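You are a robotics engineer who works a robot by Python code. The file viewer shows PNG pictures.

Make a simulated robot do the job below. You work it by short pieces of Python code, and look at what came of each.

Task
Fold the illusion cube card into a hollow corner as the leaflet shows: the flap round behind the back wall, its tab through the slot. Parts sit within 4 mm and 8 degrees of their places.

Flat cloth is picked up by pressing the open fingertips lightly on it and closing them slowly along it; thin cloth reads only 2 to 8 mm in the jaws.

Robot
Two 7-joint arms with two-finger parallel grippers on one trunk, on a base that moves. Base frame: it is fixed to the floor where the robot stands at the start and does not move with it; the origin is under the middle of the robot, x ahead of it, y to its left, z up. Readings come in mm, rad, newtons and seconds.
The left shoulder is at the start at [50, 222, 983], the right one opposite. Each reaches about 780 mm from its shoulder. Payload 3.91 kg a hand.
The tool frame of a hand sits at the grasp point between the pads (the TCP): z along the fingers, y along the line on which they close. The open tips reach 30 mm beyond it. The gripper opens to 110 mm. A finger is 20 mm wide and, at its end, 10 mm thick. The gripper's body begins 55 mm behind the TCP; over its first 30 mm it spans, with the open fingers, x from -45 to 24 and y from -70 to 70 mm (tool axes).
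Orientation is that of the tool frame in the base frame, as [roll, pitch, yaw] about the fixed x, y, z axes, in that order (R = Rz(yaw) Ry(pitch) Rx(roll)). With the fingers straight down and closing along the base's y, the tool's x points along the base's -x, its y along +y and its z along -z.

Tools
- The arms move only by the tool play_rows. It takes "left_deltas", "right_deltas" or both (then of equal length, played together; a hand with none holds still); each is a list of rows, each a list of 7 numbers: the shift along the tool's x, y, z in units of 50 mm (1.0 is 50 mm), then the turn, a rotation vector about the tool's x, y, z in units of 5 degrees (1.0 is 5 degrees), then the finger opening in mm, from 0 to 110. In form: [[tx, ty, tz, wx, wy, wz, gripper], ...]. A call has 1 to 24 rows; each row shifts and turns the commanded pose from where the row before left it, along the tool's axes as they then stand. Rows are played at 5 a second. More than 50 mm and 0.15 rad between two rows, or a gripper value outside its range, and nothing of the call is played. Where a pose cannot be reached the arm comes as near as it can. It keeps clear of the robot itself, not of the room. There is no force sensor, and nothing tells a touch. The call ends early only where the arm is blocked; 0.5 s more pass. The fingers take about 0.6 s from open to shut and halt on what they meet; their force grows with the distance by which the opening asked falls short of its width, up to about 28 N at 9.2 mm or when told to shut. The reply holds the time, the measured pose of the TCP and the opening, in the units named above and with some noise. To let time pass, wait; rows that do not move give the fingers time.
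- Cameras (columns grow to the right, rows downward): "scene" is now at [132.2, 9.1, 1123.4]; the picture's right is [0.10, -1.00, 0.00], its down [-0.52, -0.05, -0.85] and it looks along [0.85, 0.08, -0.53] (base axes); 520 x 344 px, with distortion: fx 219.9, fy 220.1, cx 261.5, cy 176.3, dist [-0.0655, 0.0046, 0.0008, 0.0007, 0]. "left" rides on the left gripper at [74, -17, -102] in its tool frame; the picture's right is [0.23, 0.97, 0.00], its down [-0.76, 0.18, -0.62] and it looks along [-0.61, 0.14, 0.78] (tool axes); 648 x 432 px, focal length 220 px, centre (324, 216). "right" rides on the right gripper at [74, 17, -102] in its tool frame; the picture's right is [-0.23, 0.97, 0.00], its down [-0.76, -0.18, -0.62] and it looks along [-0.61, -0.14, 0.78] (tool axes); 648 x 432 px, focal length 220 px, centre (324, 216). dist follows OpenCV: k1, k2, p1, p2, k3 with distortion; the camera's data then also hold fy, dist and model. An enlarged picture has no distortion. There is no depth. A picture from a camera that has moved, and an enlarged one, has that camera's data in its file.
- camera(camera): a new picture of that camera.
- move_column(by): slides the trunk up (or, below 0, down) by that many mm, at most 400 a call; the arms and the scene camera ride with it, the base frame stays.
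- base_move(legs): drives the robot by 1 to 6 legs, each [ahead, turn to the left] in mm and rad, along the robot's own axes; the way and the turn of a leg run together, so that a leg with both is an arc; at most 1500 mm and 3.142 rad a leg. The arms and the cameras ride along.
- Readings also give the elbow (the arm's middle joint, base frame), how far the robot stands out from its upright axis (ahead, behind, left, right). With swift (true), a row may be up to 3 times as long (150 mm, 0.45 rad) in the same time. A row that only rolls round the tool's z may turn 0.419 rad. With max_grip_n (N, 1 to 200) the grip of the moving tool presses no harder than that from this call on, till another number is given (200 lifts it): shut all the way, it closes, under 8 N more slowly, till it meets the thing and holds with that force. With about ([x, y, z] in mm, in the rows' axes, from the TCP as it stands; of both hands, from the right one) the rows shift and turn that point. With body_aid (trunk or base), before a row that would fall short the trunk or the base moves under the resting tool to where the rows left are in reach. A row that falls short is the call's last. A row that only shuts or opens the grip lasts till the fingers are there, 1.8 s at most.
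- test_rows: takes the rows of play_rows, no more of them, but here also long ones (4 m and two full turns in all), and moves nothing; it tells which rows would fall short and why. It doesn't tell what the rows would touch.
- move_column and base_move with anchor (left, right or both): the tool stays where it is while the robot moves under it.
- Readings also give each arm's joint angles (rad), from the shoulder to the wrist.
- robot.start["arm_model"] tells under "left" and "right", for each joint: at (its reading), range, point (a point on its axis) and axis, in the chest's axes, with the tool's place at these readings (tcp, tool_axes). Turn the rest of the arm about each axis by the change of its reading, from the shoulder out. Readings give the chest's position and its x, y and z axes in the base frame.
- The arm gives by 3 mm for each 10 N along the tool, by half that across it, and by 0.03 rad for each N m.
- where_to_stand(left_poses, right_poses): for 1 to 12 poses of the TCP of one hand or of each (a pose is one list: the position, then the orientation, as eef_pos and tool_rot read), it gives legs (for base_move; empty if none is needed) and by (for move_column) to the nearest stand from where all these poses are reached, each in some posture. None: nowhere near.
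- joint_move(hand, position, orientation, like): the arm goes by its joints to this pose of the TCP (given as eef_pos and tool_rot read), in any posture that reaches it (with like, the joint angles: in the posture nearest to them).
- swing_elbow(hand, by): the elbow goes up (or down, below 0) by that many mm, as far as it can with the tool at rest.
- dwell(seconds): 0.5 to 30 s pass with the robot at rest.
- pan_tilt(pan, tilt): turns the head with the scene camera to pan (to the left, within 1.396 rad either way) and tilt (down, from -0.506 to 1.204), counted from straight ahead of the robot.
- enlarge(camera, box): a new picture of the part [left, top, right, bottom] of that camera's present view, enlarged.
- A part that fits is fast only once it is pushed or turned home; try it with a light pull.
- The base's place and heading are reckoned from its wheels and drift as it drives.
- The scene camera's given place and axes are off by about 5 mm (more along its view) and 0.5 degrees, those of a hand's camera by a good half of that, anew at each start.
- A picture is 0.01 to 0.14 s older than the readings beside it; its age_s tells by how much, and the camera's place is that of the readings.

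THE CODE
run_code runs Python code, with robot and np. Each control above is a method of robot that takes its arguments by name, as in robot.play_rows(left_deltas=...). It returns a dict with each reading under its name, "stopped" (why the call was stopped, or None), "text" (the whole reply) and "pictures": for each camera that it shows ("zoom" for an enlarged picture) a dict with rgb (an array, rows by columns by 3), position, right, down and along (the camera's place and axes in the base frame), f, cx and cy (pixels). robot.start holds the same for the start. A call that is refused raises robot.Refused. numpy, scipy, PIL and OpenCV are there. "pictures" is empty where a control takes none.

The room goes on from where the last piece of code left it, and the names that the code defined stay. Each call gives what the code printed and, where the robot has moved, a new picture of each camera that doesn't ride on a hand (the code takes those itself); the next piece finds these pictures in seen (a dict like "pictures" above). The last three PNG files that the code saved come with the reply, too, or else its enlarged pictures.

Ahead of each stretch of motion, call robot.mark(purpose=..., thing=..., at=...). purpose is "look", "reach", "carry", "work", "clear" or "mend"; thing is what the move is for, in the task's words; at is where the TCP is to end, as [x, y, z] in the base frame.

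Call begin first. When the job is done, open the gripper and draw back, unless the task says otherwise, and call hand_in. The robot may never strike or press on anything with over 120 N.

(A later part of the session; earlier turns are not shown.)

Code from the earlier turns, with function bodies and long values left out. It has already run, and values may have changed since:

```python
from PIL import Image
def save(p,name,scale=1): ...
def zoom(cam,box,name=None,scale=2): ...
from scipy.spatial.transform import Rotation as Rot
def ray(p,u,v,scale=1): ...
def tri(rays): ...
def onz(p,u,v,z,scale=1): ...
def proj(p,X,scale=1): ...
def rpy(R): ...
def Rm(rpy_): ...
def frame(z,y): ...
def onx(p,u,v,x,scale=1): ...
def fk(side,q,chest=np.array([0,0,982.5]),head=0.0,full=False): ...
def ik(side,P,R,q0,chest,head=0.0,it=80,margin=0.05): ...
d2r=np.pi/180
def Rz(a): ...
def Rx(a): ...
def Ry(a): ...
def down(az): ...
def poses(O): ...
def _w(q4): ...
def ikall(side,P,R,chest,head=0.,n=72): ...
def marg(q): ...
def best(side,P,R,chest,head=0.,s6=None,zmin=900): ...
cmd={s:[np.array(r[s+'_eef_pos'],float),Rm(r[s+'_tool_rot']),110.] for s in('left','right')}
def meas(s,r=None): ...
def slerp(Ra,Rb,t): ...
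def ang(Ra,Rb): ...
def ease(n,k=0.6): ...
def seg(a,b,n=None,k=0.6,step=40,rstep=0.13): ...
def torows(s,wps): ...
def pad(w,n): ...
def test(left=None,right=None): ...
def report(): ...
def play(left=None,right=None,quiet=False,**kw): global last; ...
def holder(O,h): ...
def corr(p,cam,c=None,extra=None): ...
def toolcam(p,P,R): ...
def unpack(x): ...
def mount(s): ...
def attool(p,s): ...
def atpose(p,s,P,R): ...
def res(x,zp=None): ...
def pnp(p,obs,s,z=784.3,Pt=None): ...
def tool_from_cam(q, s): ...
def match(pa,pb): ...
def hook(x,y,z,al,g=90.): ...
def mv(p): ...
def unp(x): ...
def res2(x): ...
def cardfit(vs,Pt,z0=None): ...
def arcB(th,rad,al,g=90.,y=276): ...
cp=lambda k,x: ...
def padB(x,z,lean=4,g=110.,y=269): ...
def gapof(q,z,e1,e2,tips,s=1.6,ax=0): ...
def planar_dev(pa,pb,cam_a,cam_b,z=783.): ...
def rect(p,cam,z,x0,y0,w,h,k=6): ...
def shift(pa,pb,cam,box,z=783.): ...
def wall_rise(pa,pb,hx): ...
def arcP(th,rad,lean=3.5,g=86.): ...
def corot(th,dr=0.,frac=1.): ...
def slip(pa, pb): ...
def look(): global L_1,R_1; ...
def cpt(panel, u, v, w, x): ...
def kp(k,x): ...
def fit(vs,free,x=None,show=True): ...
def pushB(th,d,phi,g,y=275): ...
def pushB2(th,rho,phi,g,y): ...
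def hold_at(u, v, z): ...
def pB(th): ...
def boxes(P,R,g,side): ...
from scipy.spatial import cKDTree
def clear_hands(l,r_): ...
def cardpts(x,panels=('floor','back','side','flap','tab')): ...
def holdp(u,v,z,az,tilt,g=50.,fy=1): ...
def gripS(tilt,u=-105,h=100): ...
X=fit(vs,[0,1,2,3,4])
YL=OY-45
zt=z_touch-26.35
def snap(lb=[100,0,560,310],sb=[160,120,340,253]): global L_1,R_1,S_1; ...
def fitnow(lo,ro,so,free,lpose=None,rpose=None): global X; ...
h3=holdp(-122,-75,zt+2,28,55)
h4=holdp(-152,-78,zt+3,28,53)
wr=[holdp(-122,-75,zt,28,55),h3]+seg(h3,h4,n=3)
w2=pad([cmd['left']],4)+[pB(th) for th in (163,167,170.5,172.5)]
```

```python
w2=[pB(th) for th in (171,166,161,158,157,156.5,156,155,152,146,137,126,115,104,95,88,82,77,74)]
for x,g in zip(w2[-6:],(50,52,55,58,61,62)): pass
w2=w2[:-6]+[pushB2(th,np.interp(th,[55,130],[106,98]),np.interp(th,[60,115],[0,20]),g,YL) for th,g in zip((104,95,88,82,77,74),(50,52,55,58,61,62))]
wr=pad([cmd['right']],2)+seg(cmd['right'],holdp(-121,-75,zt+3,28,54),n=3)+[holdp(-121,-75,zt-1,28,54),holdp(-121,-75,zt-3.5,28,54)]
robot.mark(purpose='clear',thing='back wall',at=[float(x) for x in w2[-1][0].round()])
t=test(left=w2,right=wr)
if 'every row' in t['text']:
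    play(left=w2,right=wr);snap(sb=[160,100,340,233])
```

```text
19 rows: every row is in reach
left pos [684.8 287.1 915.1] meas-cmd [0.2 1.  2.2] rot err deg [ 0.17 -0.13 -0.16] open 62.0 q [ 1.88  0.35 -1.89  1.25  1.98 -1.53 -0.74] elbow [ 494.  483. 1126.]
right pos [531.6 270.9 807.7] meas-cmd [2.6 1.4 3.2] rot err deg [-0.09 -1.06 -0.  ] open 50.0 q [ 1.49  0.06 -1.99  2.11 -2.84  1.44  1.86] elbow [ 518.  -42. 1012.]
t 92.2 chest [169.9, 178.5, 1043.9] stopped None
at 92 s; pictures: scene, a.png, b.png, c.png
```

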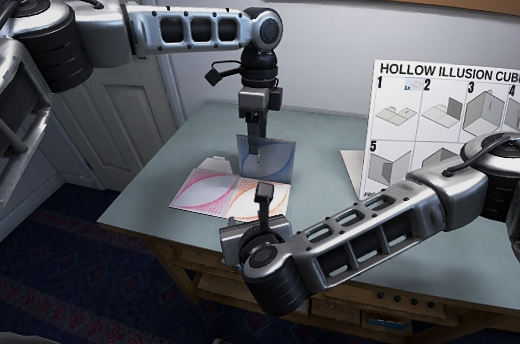

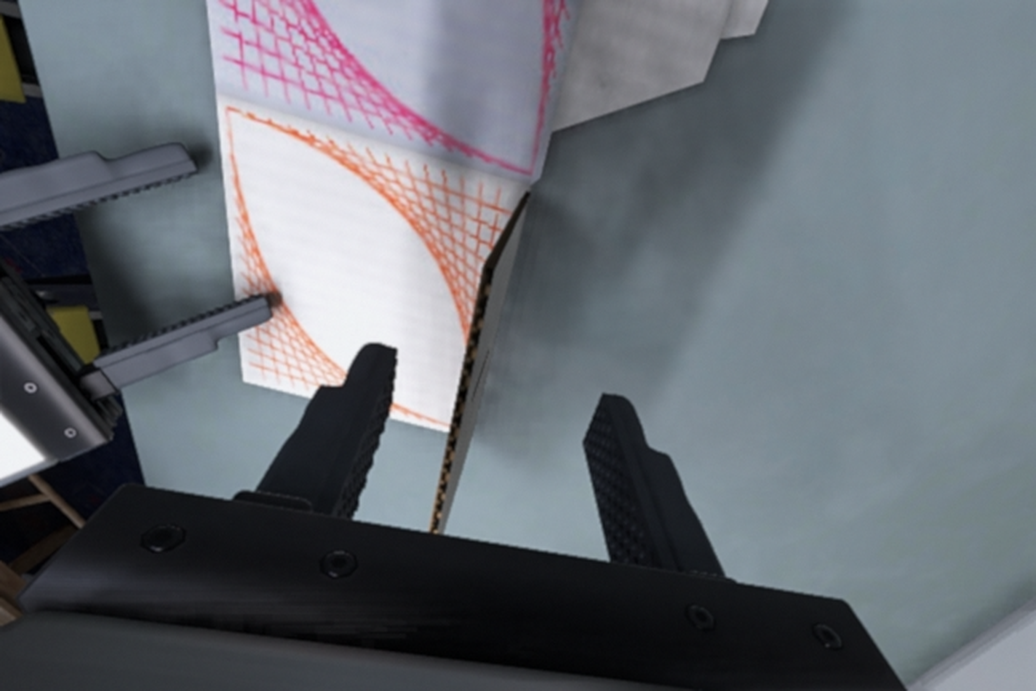

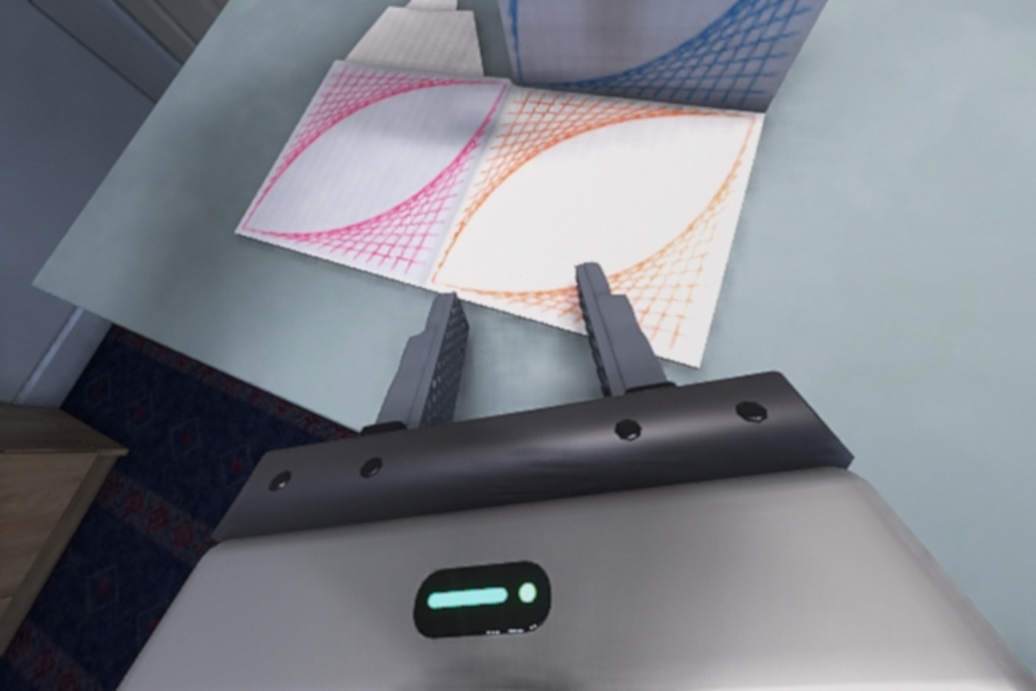

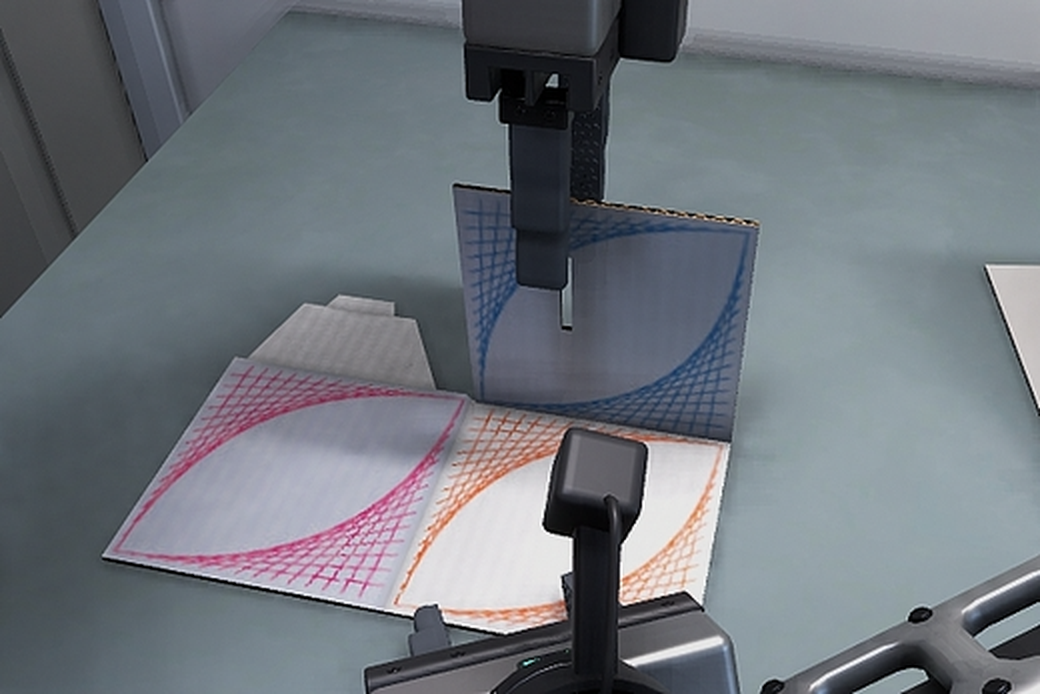

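```python
rest=[(meas('right')[0]+cmd['right'][0]+[0,0.7,3.6])/2,meas('right')[1]]
X[4]=92
fitnow({'bFL':(483,267),'bFL_':(491,269),'frR':(551,131),'feR':(703,82),'teR':(755,35),'fNR':(243,381)},{'sNL':(234,233),'sFL':(335,60),'fNR':(700,368),'feL':(386,6),'feR':(473,11),'frR':(483,76)},{'sNL':(102,558),'sFL':(233,357),'feL':(301,304),'teL':(338,294),'teR':(394,303),'bFL':(453,187),'bFR':(759,227),'slnL':(560,330),'slnR':(572,331)},[0,1,2,3,4,8])
```

```text
x [675.4  331.03 783.46  -0.17  90.99   0.     0.     0.     2.57] rms 0.66 view shifts [[-0.1, 0.6, -0.7], [0.1, 0.3, 0.4], [-0.5, 0.6, 1.5]]
at 92 s; pictures: none, as the robot has not moved
```

```python
HX,OY=X[0],X[1];XL=HX-72
def padS(y,z,lean=3.,g=90.,x=None):
    R=Rx(-lean)@down(180); return [np.array([XL if x is None else x,y,z])-R@np.array([0,g/2,30]),R,g]
def spline(keys,n,k=0.5):
    # smooth path through key poses, evenly timed by a mixed length
    from scipy.interpolate import PchipInterpolator
    from scipy.spatial.transform import RotationSpline
    d=[0]+[max(np.linalg.norm(b[0]-a[0]),ang(a[1],b[1])*280,1) for a,b in zip(keys,keys[1:])];s=np.cumsum(d);s/=s[-1]
    f=PchipInterpolator(s,np.array([np.r_[x[0],x[2]] for x in keys]))
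    R0_=keys[0][1];rv=np.array([Rot.from_matrix(x[1]@R0_.T).as_rotvec() for x in keys]);fr=PchipInterpolator(s,rv)
    return [[f(t)[:3],Rot.from_rotvec(fr(t)).as_matrix()@R0_,float(f(t)[3])] for t in np.minimum(ease(n,k),1)]
def steps(s,w):
    w=[cmd[s]]+w;return round(max(np.linalg.norm(b[0]-a[0]) for a,b in zip(w,w[1:])),1),round(max(ang(a[1],b[1]) for a,b in zip(w,w[1:])),3)
def cardclear(s,w,x=None,panels=('back','side','flap','tab')):
    T=cKDTree(cardpts(X if x is None else x,panels));return [int(T.query(boxes(*p,s))[0].min()) for p in w]
a=cmd['left'];tg=padS(OY+129.4+4.5,780.0)
keys=[a,[a[0]+[-2,3,42],a[1],66.],[np.array([655,350,965.]),down(115),80.],[np.array([615,410,890.]),down(165),90.],padS(OY+129.4+7,803),tg]
wl=spline(keys,22,0.5)
a=cmd['right'];h1=holdp(-54,-89,zt+6,55,52);h2=holdp(-53,-89,zt-3,55,52);h3=holdp(-53,-87,zt-8.3,55,52)
wr=pad([a],3)+spline([a,holdp(-121,-75,zt+6,28,54),holdp(-85,-84,zt+10,44,52),h1],11,0.5)+[holdp(-53.5,-89,zt+1,55,52),h2,h3]
print(steps('left',wl),steps('right',wr),cardclear('left',wl,panels=('back',)),cardclear('right',wr,panels=('back',)),min(clear_hands(l,r_) for l,r_ in zip(wl,pad(wr,22))))
t=test(left=wl,right=wr)
```

```text
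(np.float64(17.6), np.float64(0.123)) (np.float64(10.5), np.float64(0.076)) [21, 25, 31, 36, 40, 38, 39, 44, 51, 58, 59, 59, 61, 63, 64, 59, 58, 58, 58, 59, 59, 58] [101, 101, 101, 104, 103, 99, 92, 82, 72, 63, 55, 48, 41, 37, 36, 36, 36] 77.77573662525546
22 rows: every row is in reach
at 92 s; pictures: scene
```

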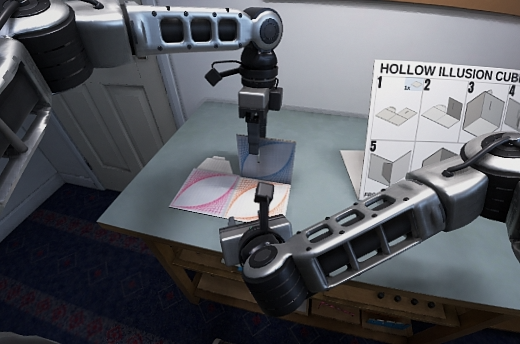

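```python
robot.mark(purpose='reach',thing='outer edge of the side wall',at=[float(x) for x in tg[0].round()])
play(left=wl,right=wr)
L_a=zoom('left',[340,145,448,217],'a.png',1.6);R_1=robot.camera(camera='right')['pictures']['right'];save(R_1,'b.png',1.6);R_e=zoom('right',[150,30,258,102],'c.png',1.6)
```

```text
left pos [604.9 420.5 812.8] meas-cmd [ 1.5 -1.1  0.5] rot err deg [ 0.04  0.23 -0.21] open 89.9 q [ 1.91  0.89 -2.15  1.83  1.74 -1.18  0.84] elbow [ 413.  624. 1103.]
right pos [591.1 245.  808.8] meas-cmd [-0.8  1.   8.5] rot err deg [ 1.02 -0.99  0.05] open 50.0 q [ 1.53  0.43 -1.97  2.   -2.76  0.65  1.3 ] elbow [ 498. -148. 1027.]
t 97.1 chest [170.7, 179.1, 1047.6] stopped None
at 97 s; pictures: scene, a.png, b.png, c.png
```

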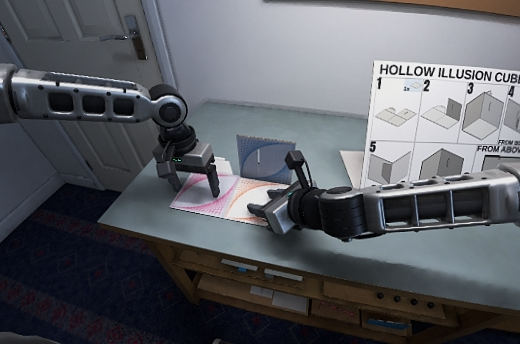

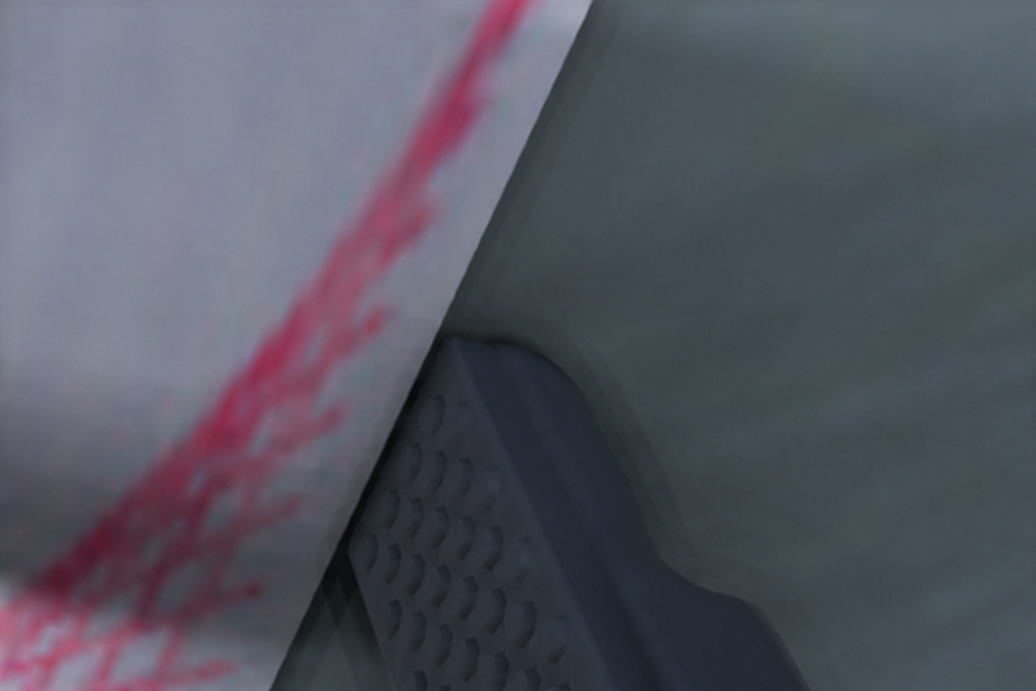

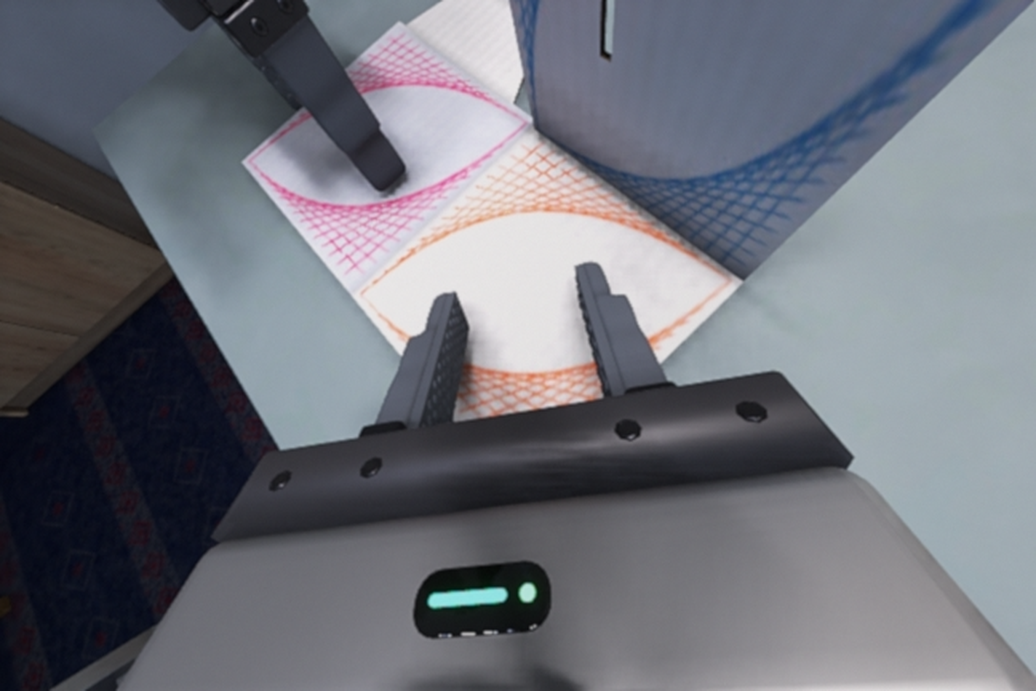

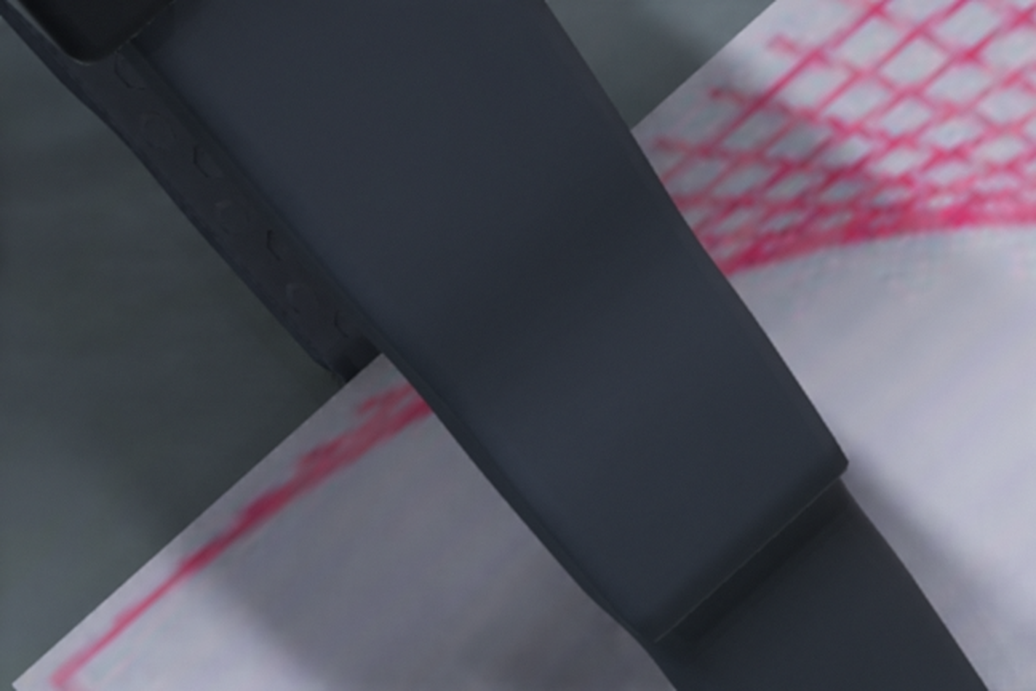

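```python
S_e=zoom('scene',[160,172,210,205],'a.png',2);S_1=zoom('scene',[160,100,340,233],'c.png',2);L_1=zoom('left',[100,0,560,310],'b.png',1.6)
```

```text
at 97 s; pictures: a.png, c.png, b.png
```

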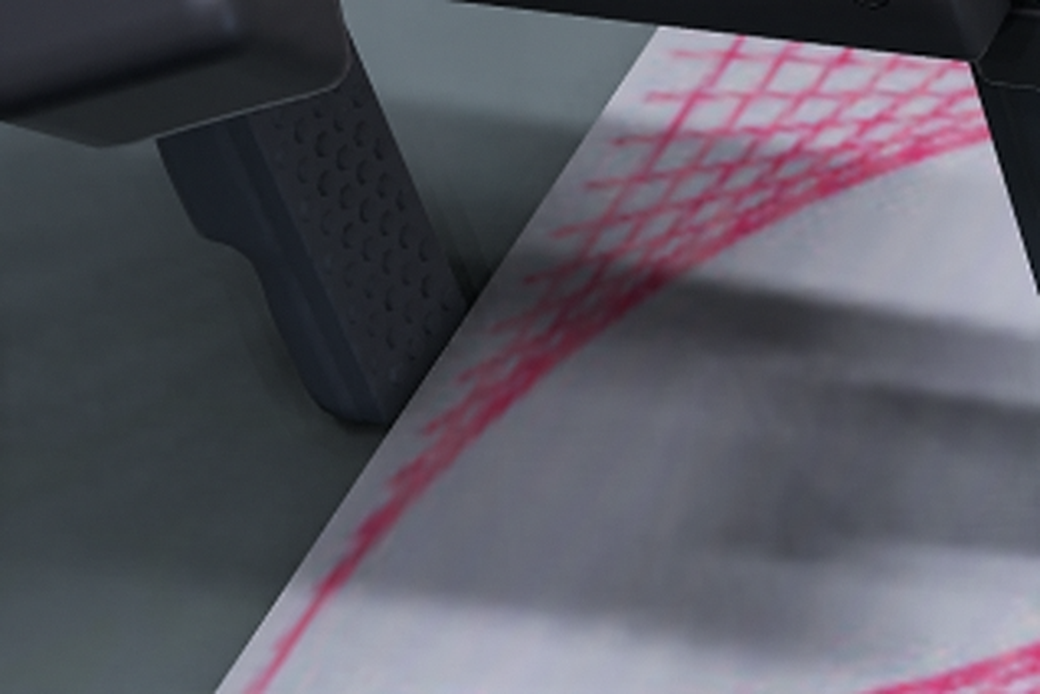

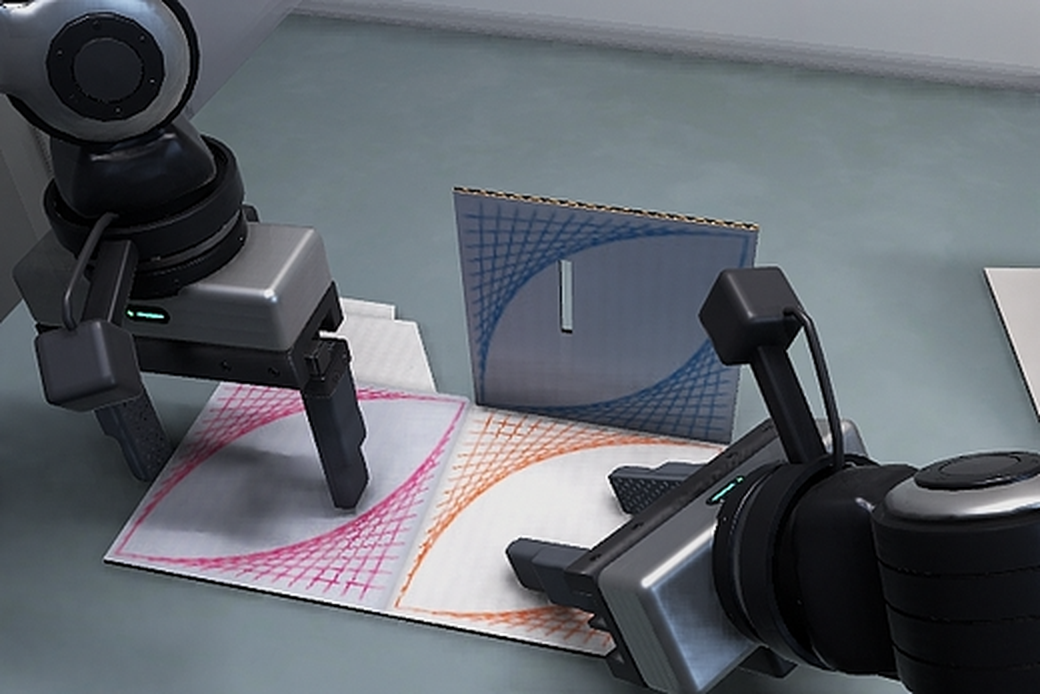

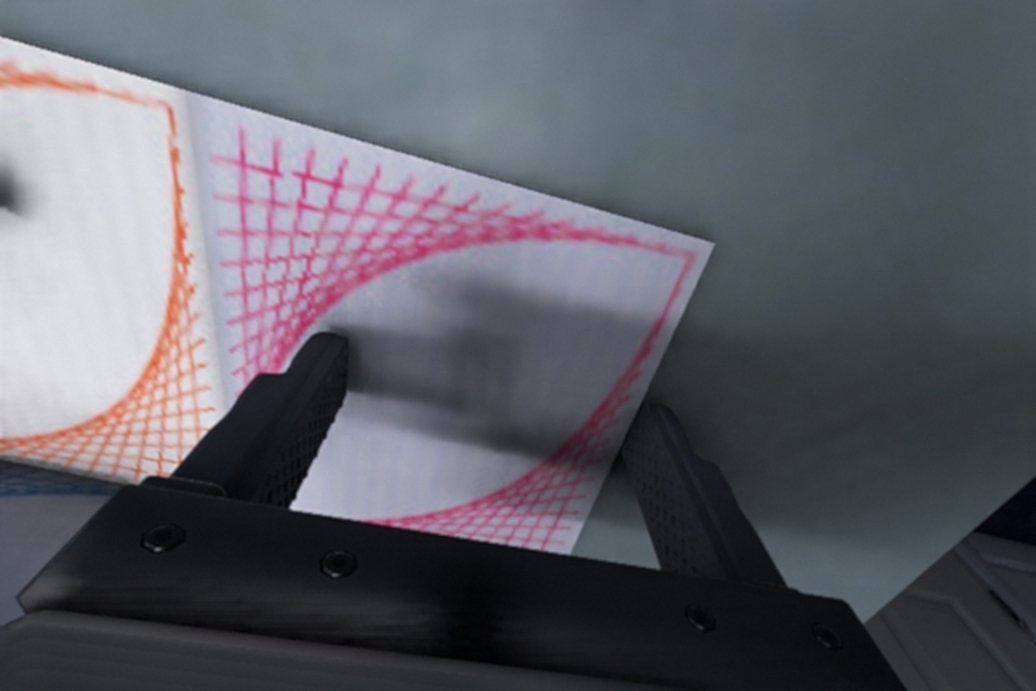

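```python
q=corr(atpose(L_1,'left',*cmd['left'][:2]),'left');print(onz(q,187,90,781.0,1.6),onz(q,714,243,781.0,1.6))
yc=463.9;HYc=yc-128.6;HZ=781.5
def liftS(th,pre=3.6):
    S=np.interp(th,[0,22,35],[0.6,6.6,7.9]);rad=128.6-pre;c,s=np.cos(th*d2r),np.sin(th*d2r)
    return padS(HYc-S+rad*c+1.5*s,HZ+rad*s-1.5*c,3-min(th,34))
wl=[padS(yc-0.5,779.9),padS(yc-2.5,779.9),padS(yc-4.2,779.9)]+[liftS(th) for th in (0,0.8,2.5,5,8.5,12.5,16.5,20,22)]
print(clear_hands(liftS(34),cmd['right']),clear_hands(liftS(50),cmd['right']),cardclear('left',[liftS(34),liftS(50)],panels=('back',)))
robot.mark(purpose='work',thing='side wall',at=[float(x) for x in wl[-1][0].round()])
t=test(left=wl+[liftS(th) for th in(26,30,34,38,42,46,50)])
if 'every row' in t['text']:
    play(left=wl);snap(sb=[160,100,340,233])
```

```text
[546.25366581 335.62045614 781.        ] [546.85599683 463.43009306 781.        ]
43.00901380025173 16.69428013605222 [22, 22]
19 rows: every row is in reach
left pos [603.5 391.7 840.5] meas-cmd [ 0.1 -1.1 -0.2] rot err deg [-0.06  0.11  0.09] open 89.9 q [ 1.99  0.58 -2.2   1.82  1.68 -1.42  1.12] elbow [ 460.  550. 1142.]
right pos [591.  244.9 808.8] meas-cmd [-0.9  0.9  8.5] rot err deg [ 0.96 -0.87  0.02] open 50.0 q [ 1.53  0.43 -1.97  2.   -2.76  0.65  1.3 ] elbow [ 498. -148. 1027.]
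t 100.4 chest [170.8, 179.1, 1047.2] stopped None
at 100 s; pictures: scene, a.png, b.png, c.png
```

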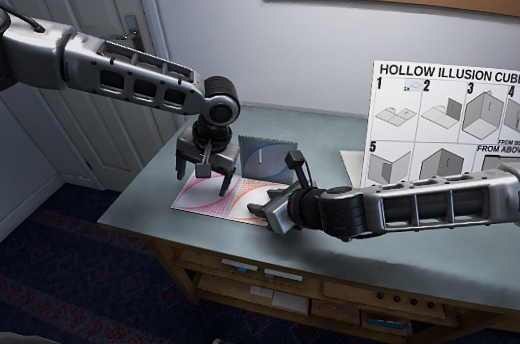

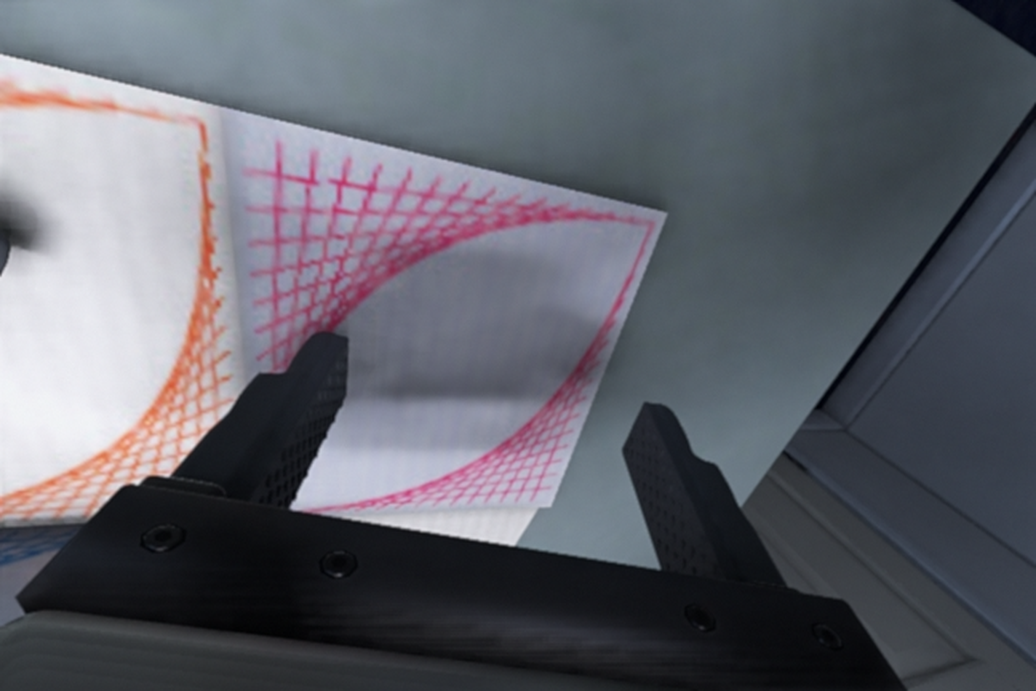

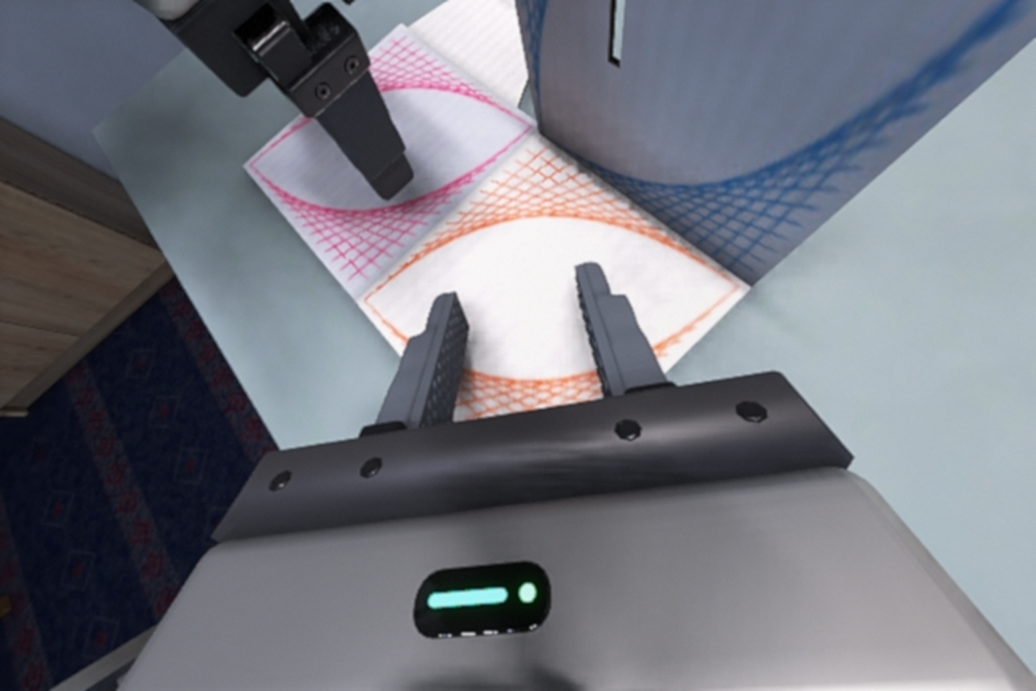

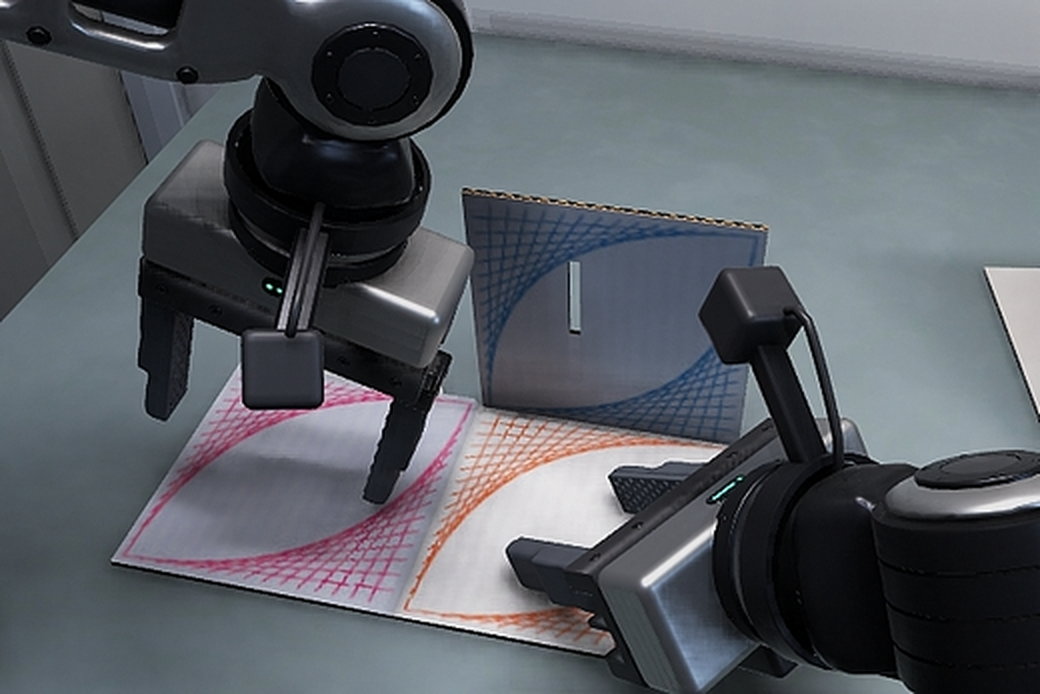

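```python
def crop(p,box,name,k=6,gamma=0.5,s=1.6):
    x0,y0,x1,y1=[int(b/s) for b in box];im=p['rgb'][y0:y1,x0:x1]/255.
    im=(np.clip(im,0,1)**gamma*255).astype(np.uint8);Image.fromarray(im).resize(((x1-x0)*k,(y1-y0)*k),Image.BICUBIC).save(name);return x0,y0
print(crop(R_e,[240,272,448,432],'a.png',8,0.45))
print(crop(S_e,[280,260,540,480],'b.png',7,0.45,2))
rest=[np.array([591.2,244.6,808.7]),meas('right')[1]]
X[5]=0
fitnow({'sNL':(667,213),'sFL':(551,507),'frL':(538,508)},{'sNL':(243,164),'sFL':(401,23),'slnL':(608,62),'slnR':(620,67)},{'sNL':(110,560),'bFL':(462,191),'bFR':(767,230),'slnL':(569,333),'slnR':(581,334),'slfL':(567,261),'slfR':(579,262)},[0,1,2,3,4,5])
```

```text
(150, 170)
(140, 130)
x [676.92 328.63 783.68  -0.25  89.96   0.34   0.     0.     2.57] rms 0.49 view shifts [[-0.5, 0.3, -0.3], [-0.6, -0.0, 0.2], [-0.2, -0.3, 1.3]]
at 100 s; pictures: a.png, b.png
```

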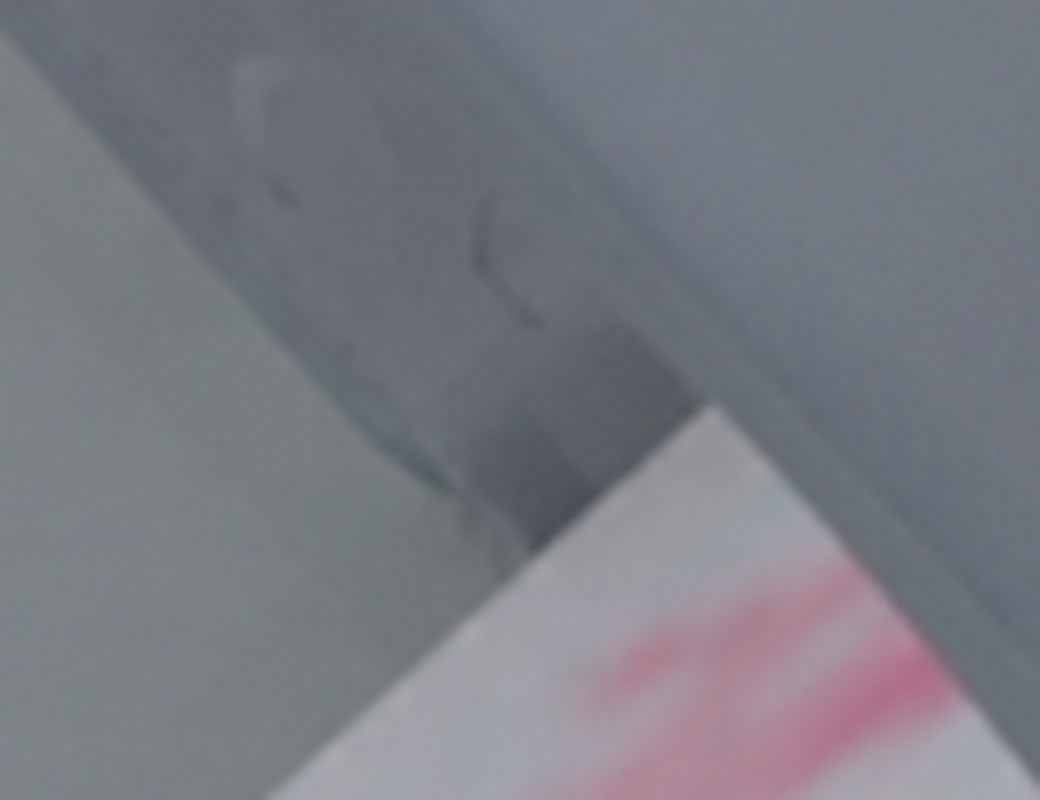

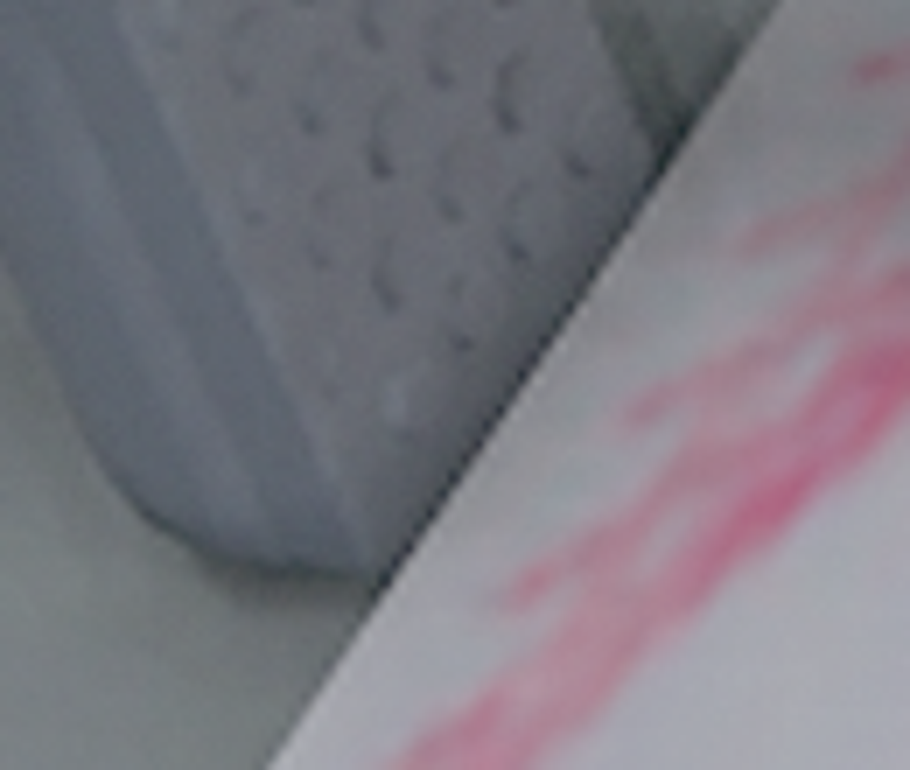

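```python
XL=X[0]-61
tg=padS(yc-2.5+4.5,778.2);mid=padS(yc+3,800)
wl=spline([cmd['left'],mid,tg],9,0.7)
print(steps('left',wl),cardclear('left',wl,panels=('back',)))
robot.mark(purpose='mend',thing='outer edge of the side wall',at=[float(x) for x in tg[0].round()])
play(left=wl)
L_a=zoom('left',[340,145,448,217],'a.png',1.6);R_e=zoom('right',[150,22,258,94],'b.png',1.6);L_1=zoom('left',[100,0,560,310],'c.png',1.6)
```

```text
(np.float64(12.1), np.float64(0.085)) [30, 36, 46, 48, 51, 53, 54, 54, 53]
left pos [615.6 423.1 812.3] meas-cmd [-0.3  0.6  1.8] rot err deg [0.27 0.29 0.03] open 89.5 q [ 1.9   0.86 -2.15  1.77  1.76 -1.18  0.81] elbow [ 421.  615. 1099.]
right pos [590.9 244.8 808.8] meas-cmd [-1.   0.8  8.5] rot err deg [ 0.96 -0.87  0.02] open 50.0 q [ 1.53  0.43 -1.97  2.   -2.76  0.65  1.3 ] elbow [ 498. -148. 1027.]
t 102.7 chest [169.9, 178.9, 1046.2] stopped None
at 103 s; pictures: scene, a.png, b.png, c.png
```

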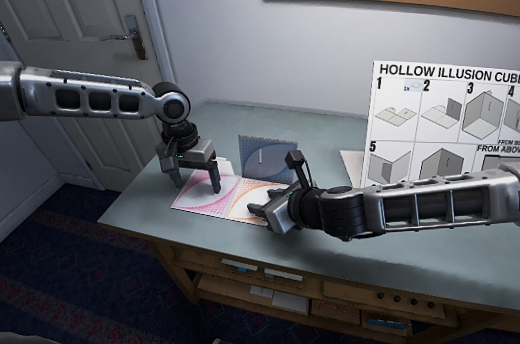

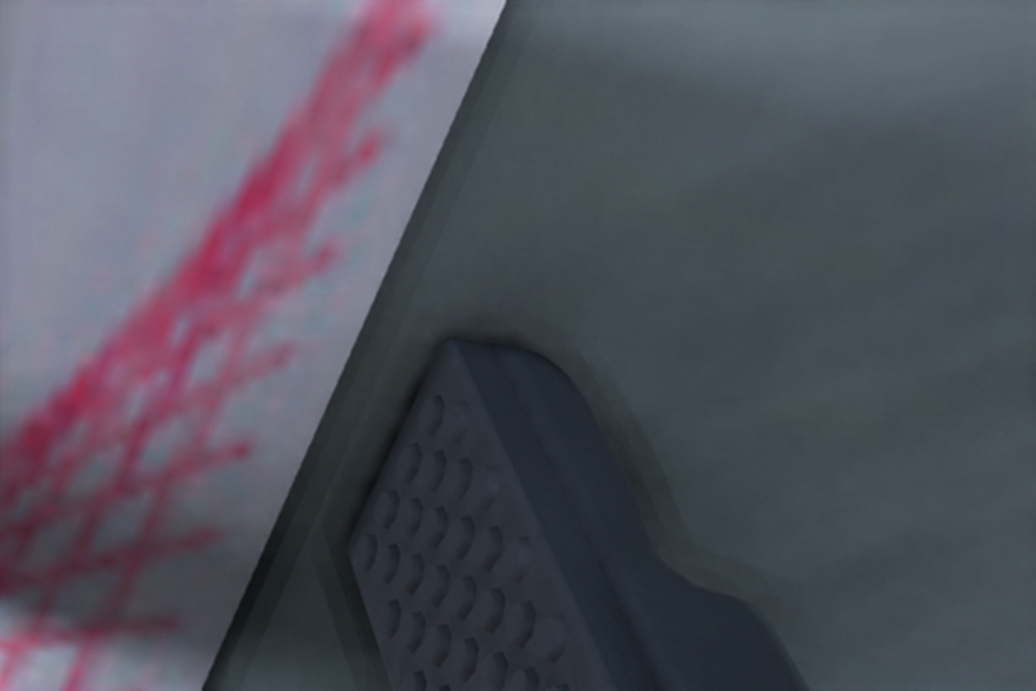

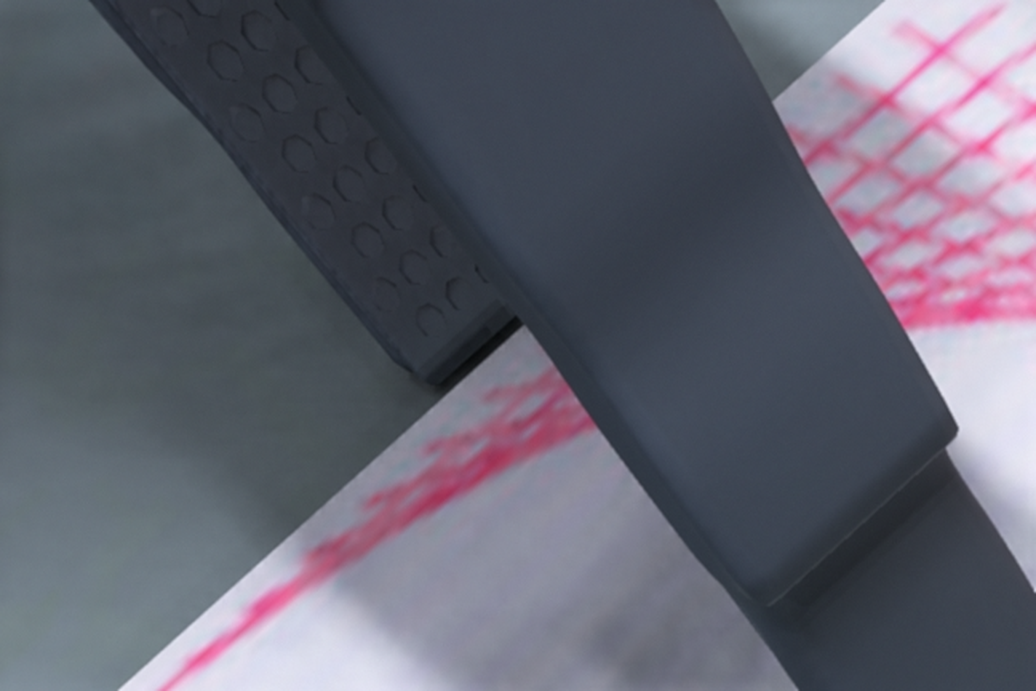

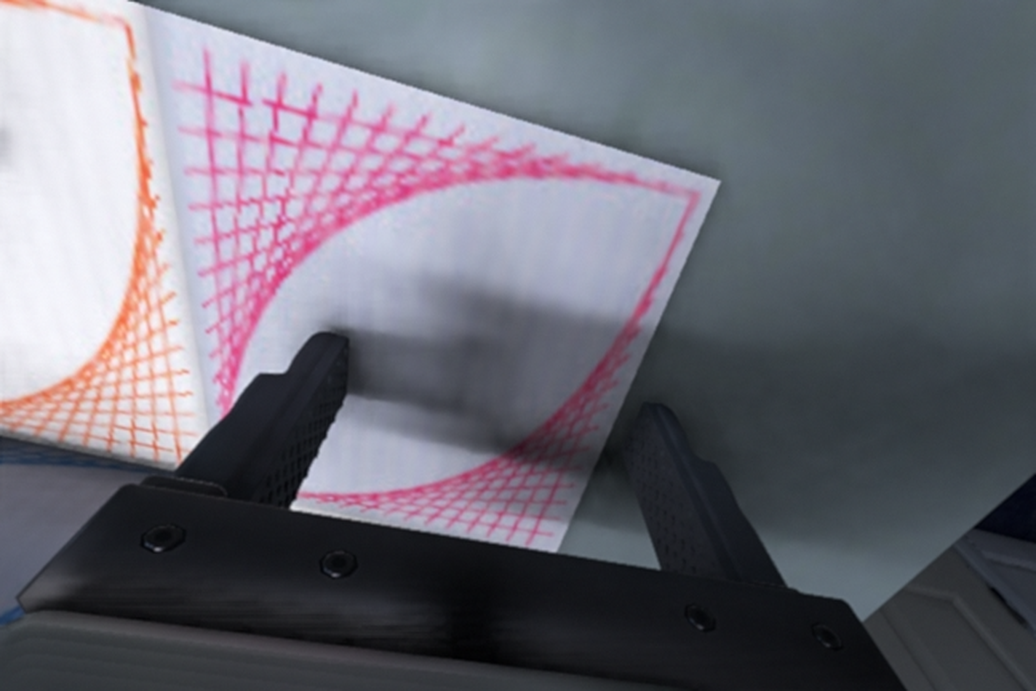

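```python
try:
    a=gapof(L_a,783.0,(506,0),(202,690),[(455,339),(349,549)],ax=1);print(a)
    b=gapof(R_e,783.0,(118,690),(885,0),[(437,385)],ax=1);print(b)
except Exception as e: print(e)
save(L_a,'a.png',1.6);save(R_e,'b.png',1.6)
S_1=zoom('scene',[130,90,340,253],'c.png',2)
```

```text
[6.37417976 0.38631825]
[1.96183184 1.70928072]
at 103 s; pictures: a.png, b.png, c.png
```

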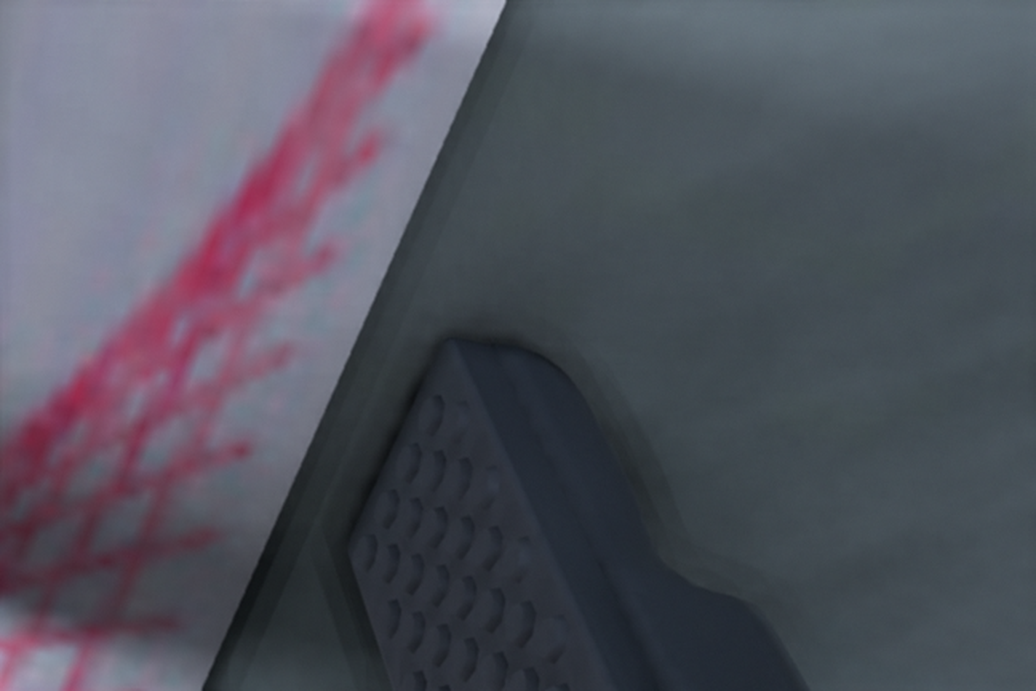

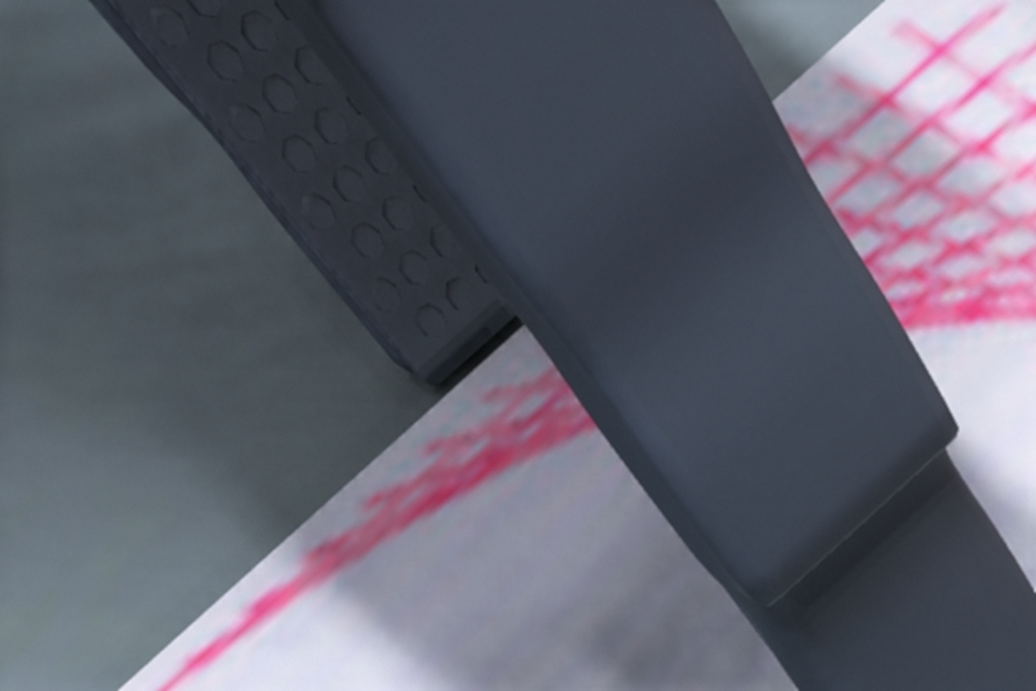

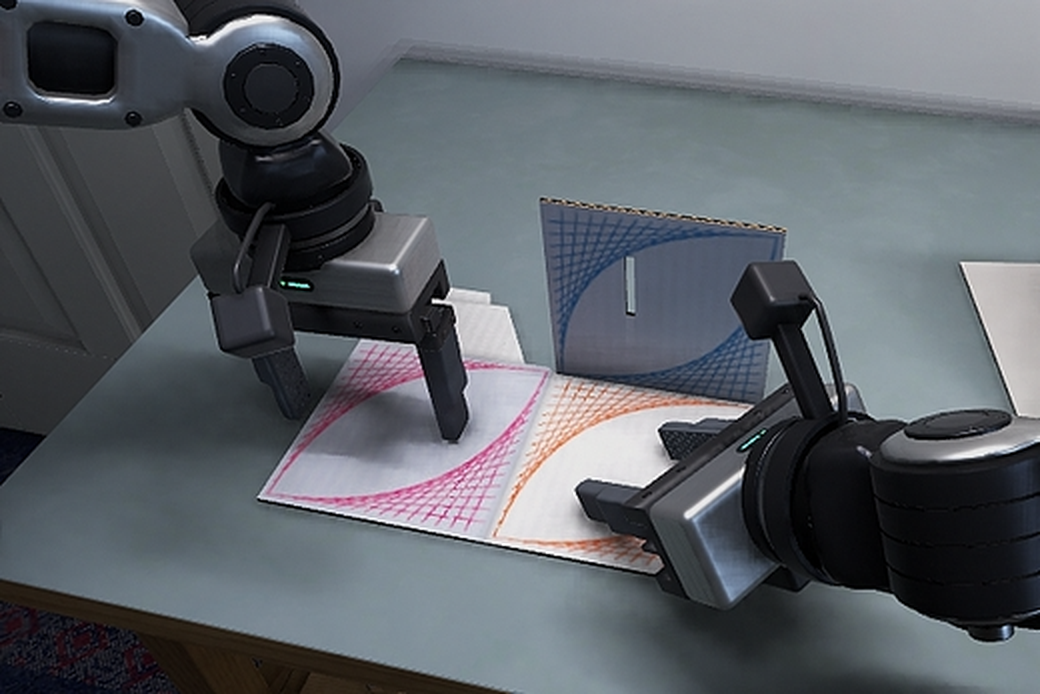

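```python
yc=459.0;HYc=yc-128.6;HZ=780.8
robot.mark(purpose='work',thing='side wall of the illusion cube card',at=[float(v) for v in liftS(6)[0]])
w=[padS(462.5,778.8),padS(459,779.2),padS(456.5,779.3),padS(455.0,779.3),padS(454.8,779.3)]
play(left=w)
L_a=zoom('left',[330,130,510,250],'a.png',1.6)
R_1=robot.camera(camera='right')['pictures']['right'];save(R_1,'b.png',1.6)
S_1=zoom('scene',[130,90,340,253],'c.png',2)
```

```text
left pos [616.5 415.3 811.7] meas-cmd [0.6 3.9 0.1] rot err deg [0.79 0.12 0.15] open 90.9 q [ 1.89  0.83 -2.15  1.78  1.76 -1.18  0.84] elbow [ 427.  614. 1100.]
right pos [590.9 245.3 808.8] meas-cmd [-1.   1.3  8.5] rot err deg [ 0.96 -0.87  0.02] open 50.0 q [ 1.53  0.43 -1.97  2.   -2.76  0.65  1.3 ] elbow [ 498. -148. 1027.]
t 103.8 chest [169.4, 179.2, 1045.7] stopped None
at 104 s; pictures: scene, a.png, b.png, c.png
```

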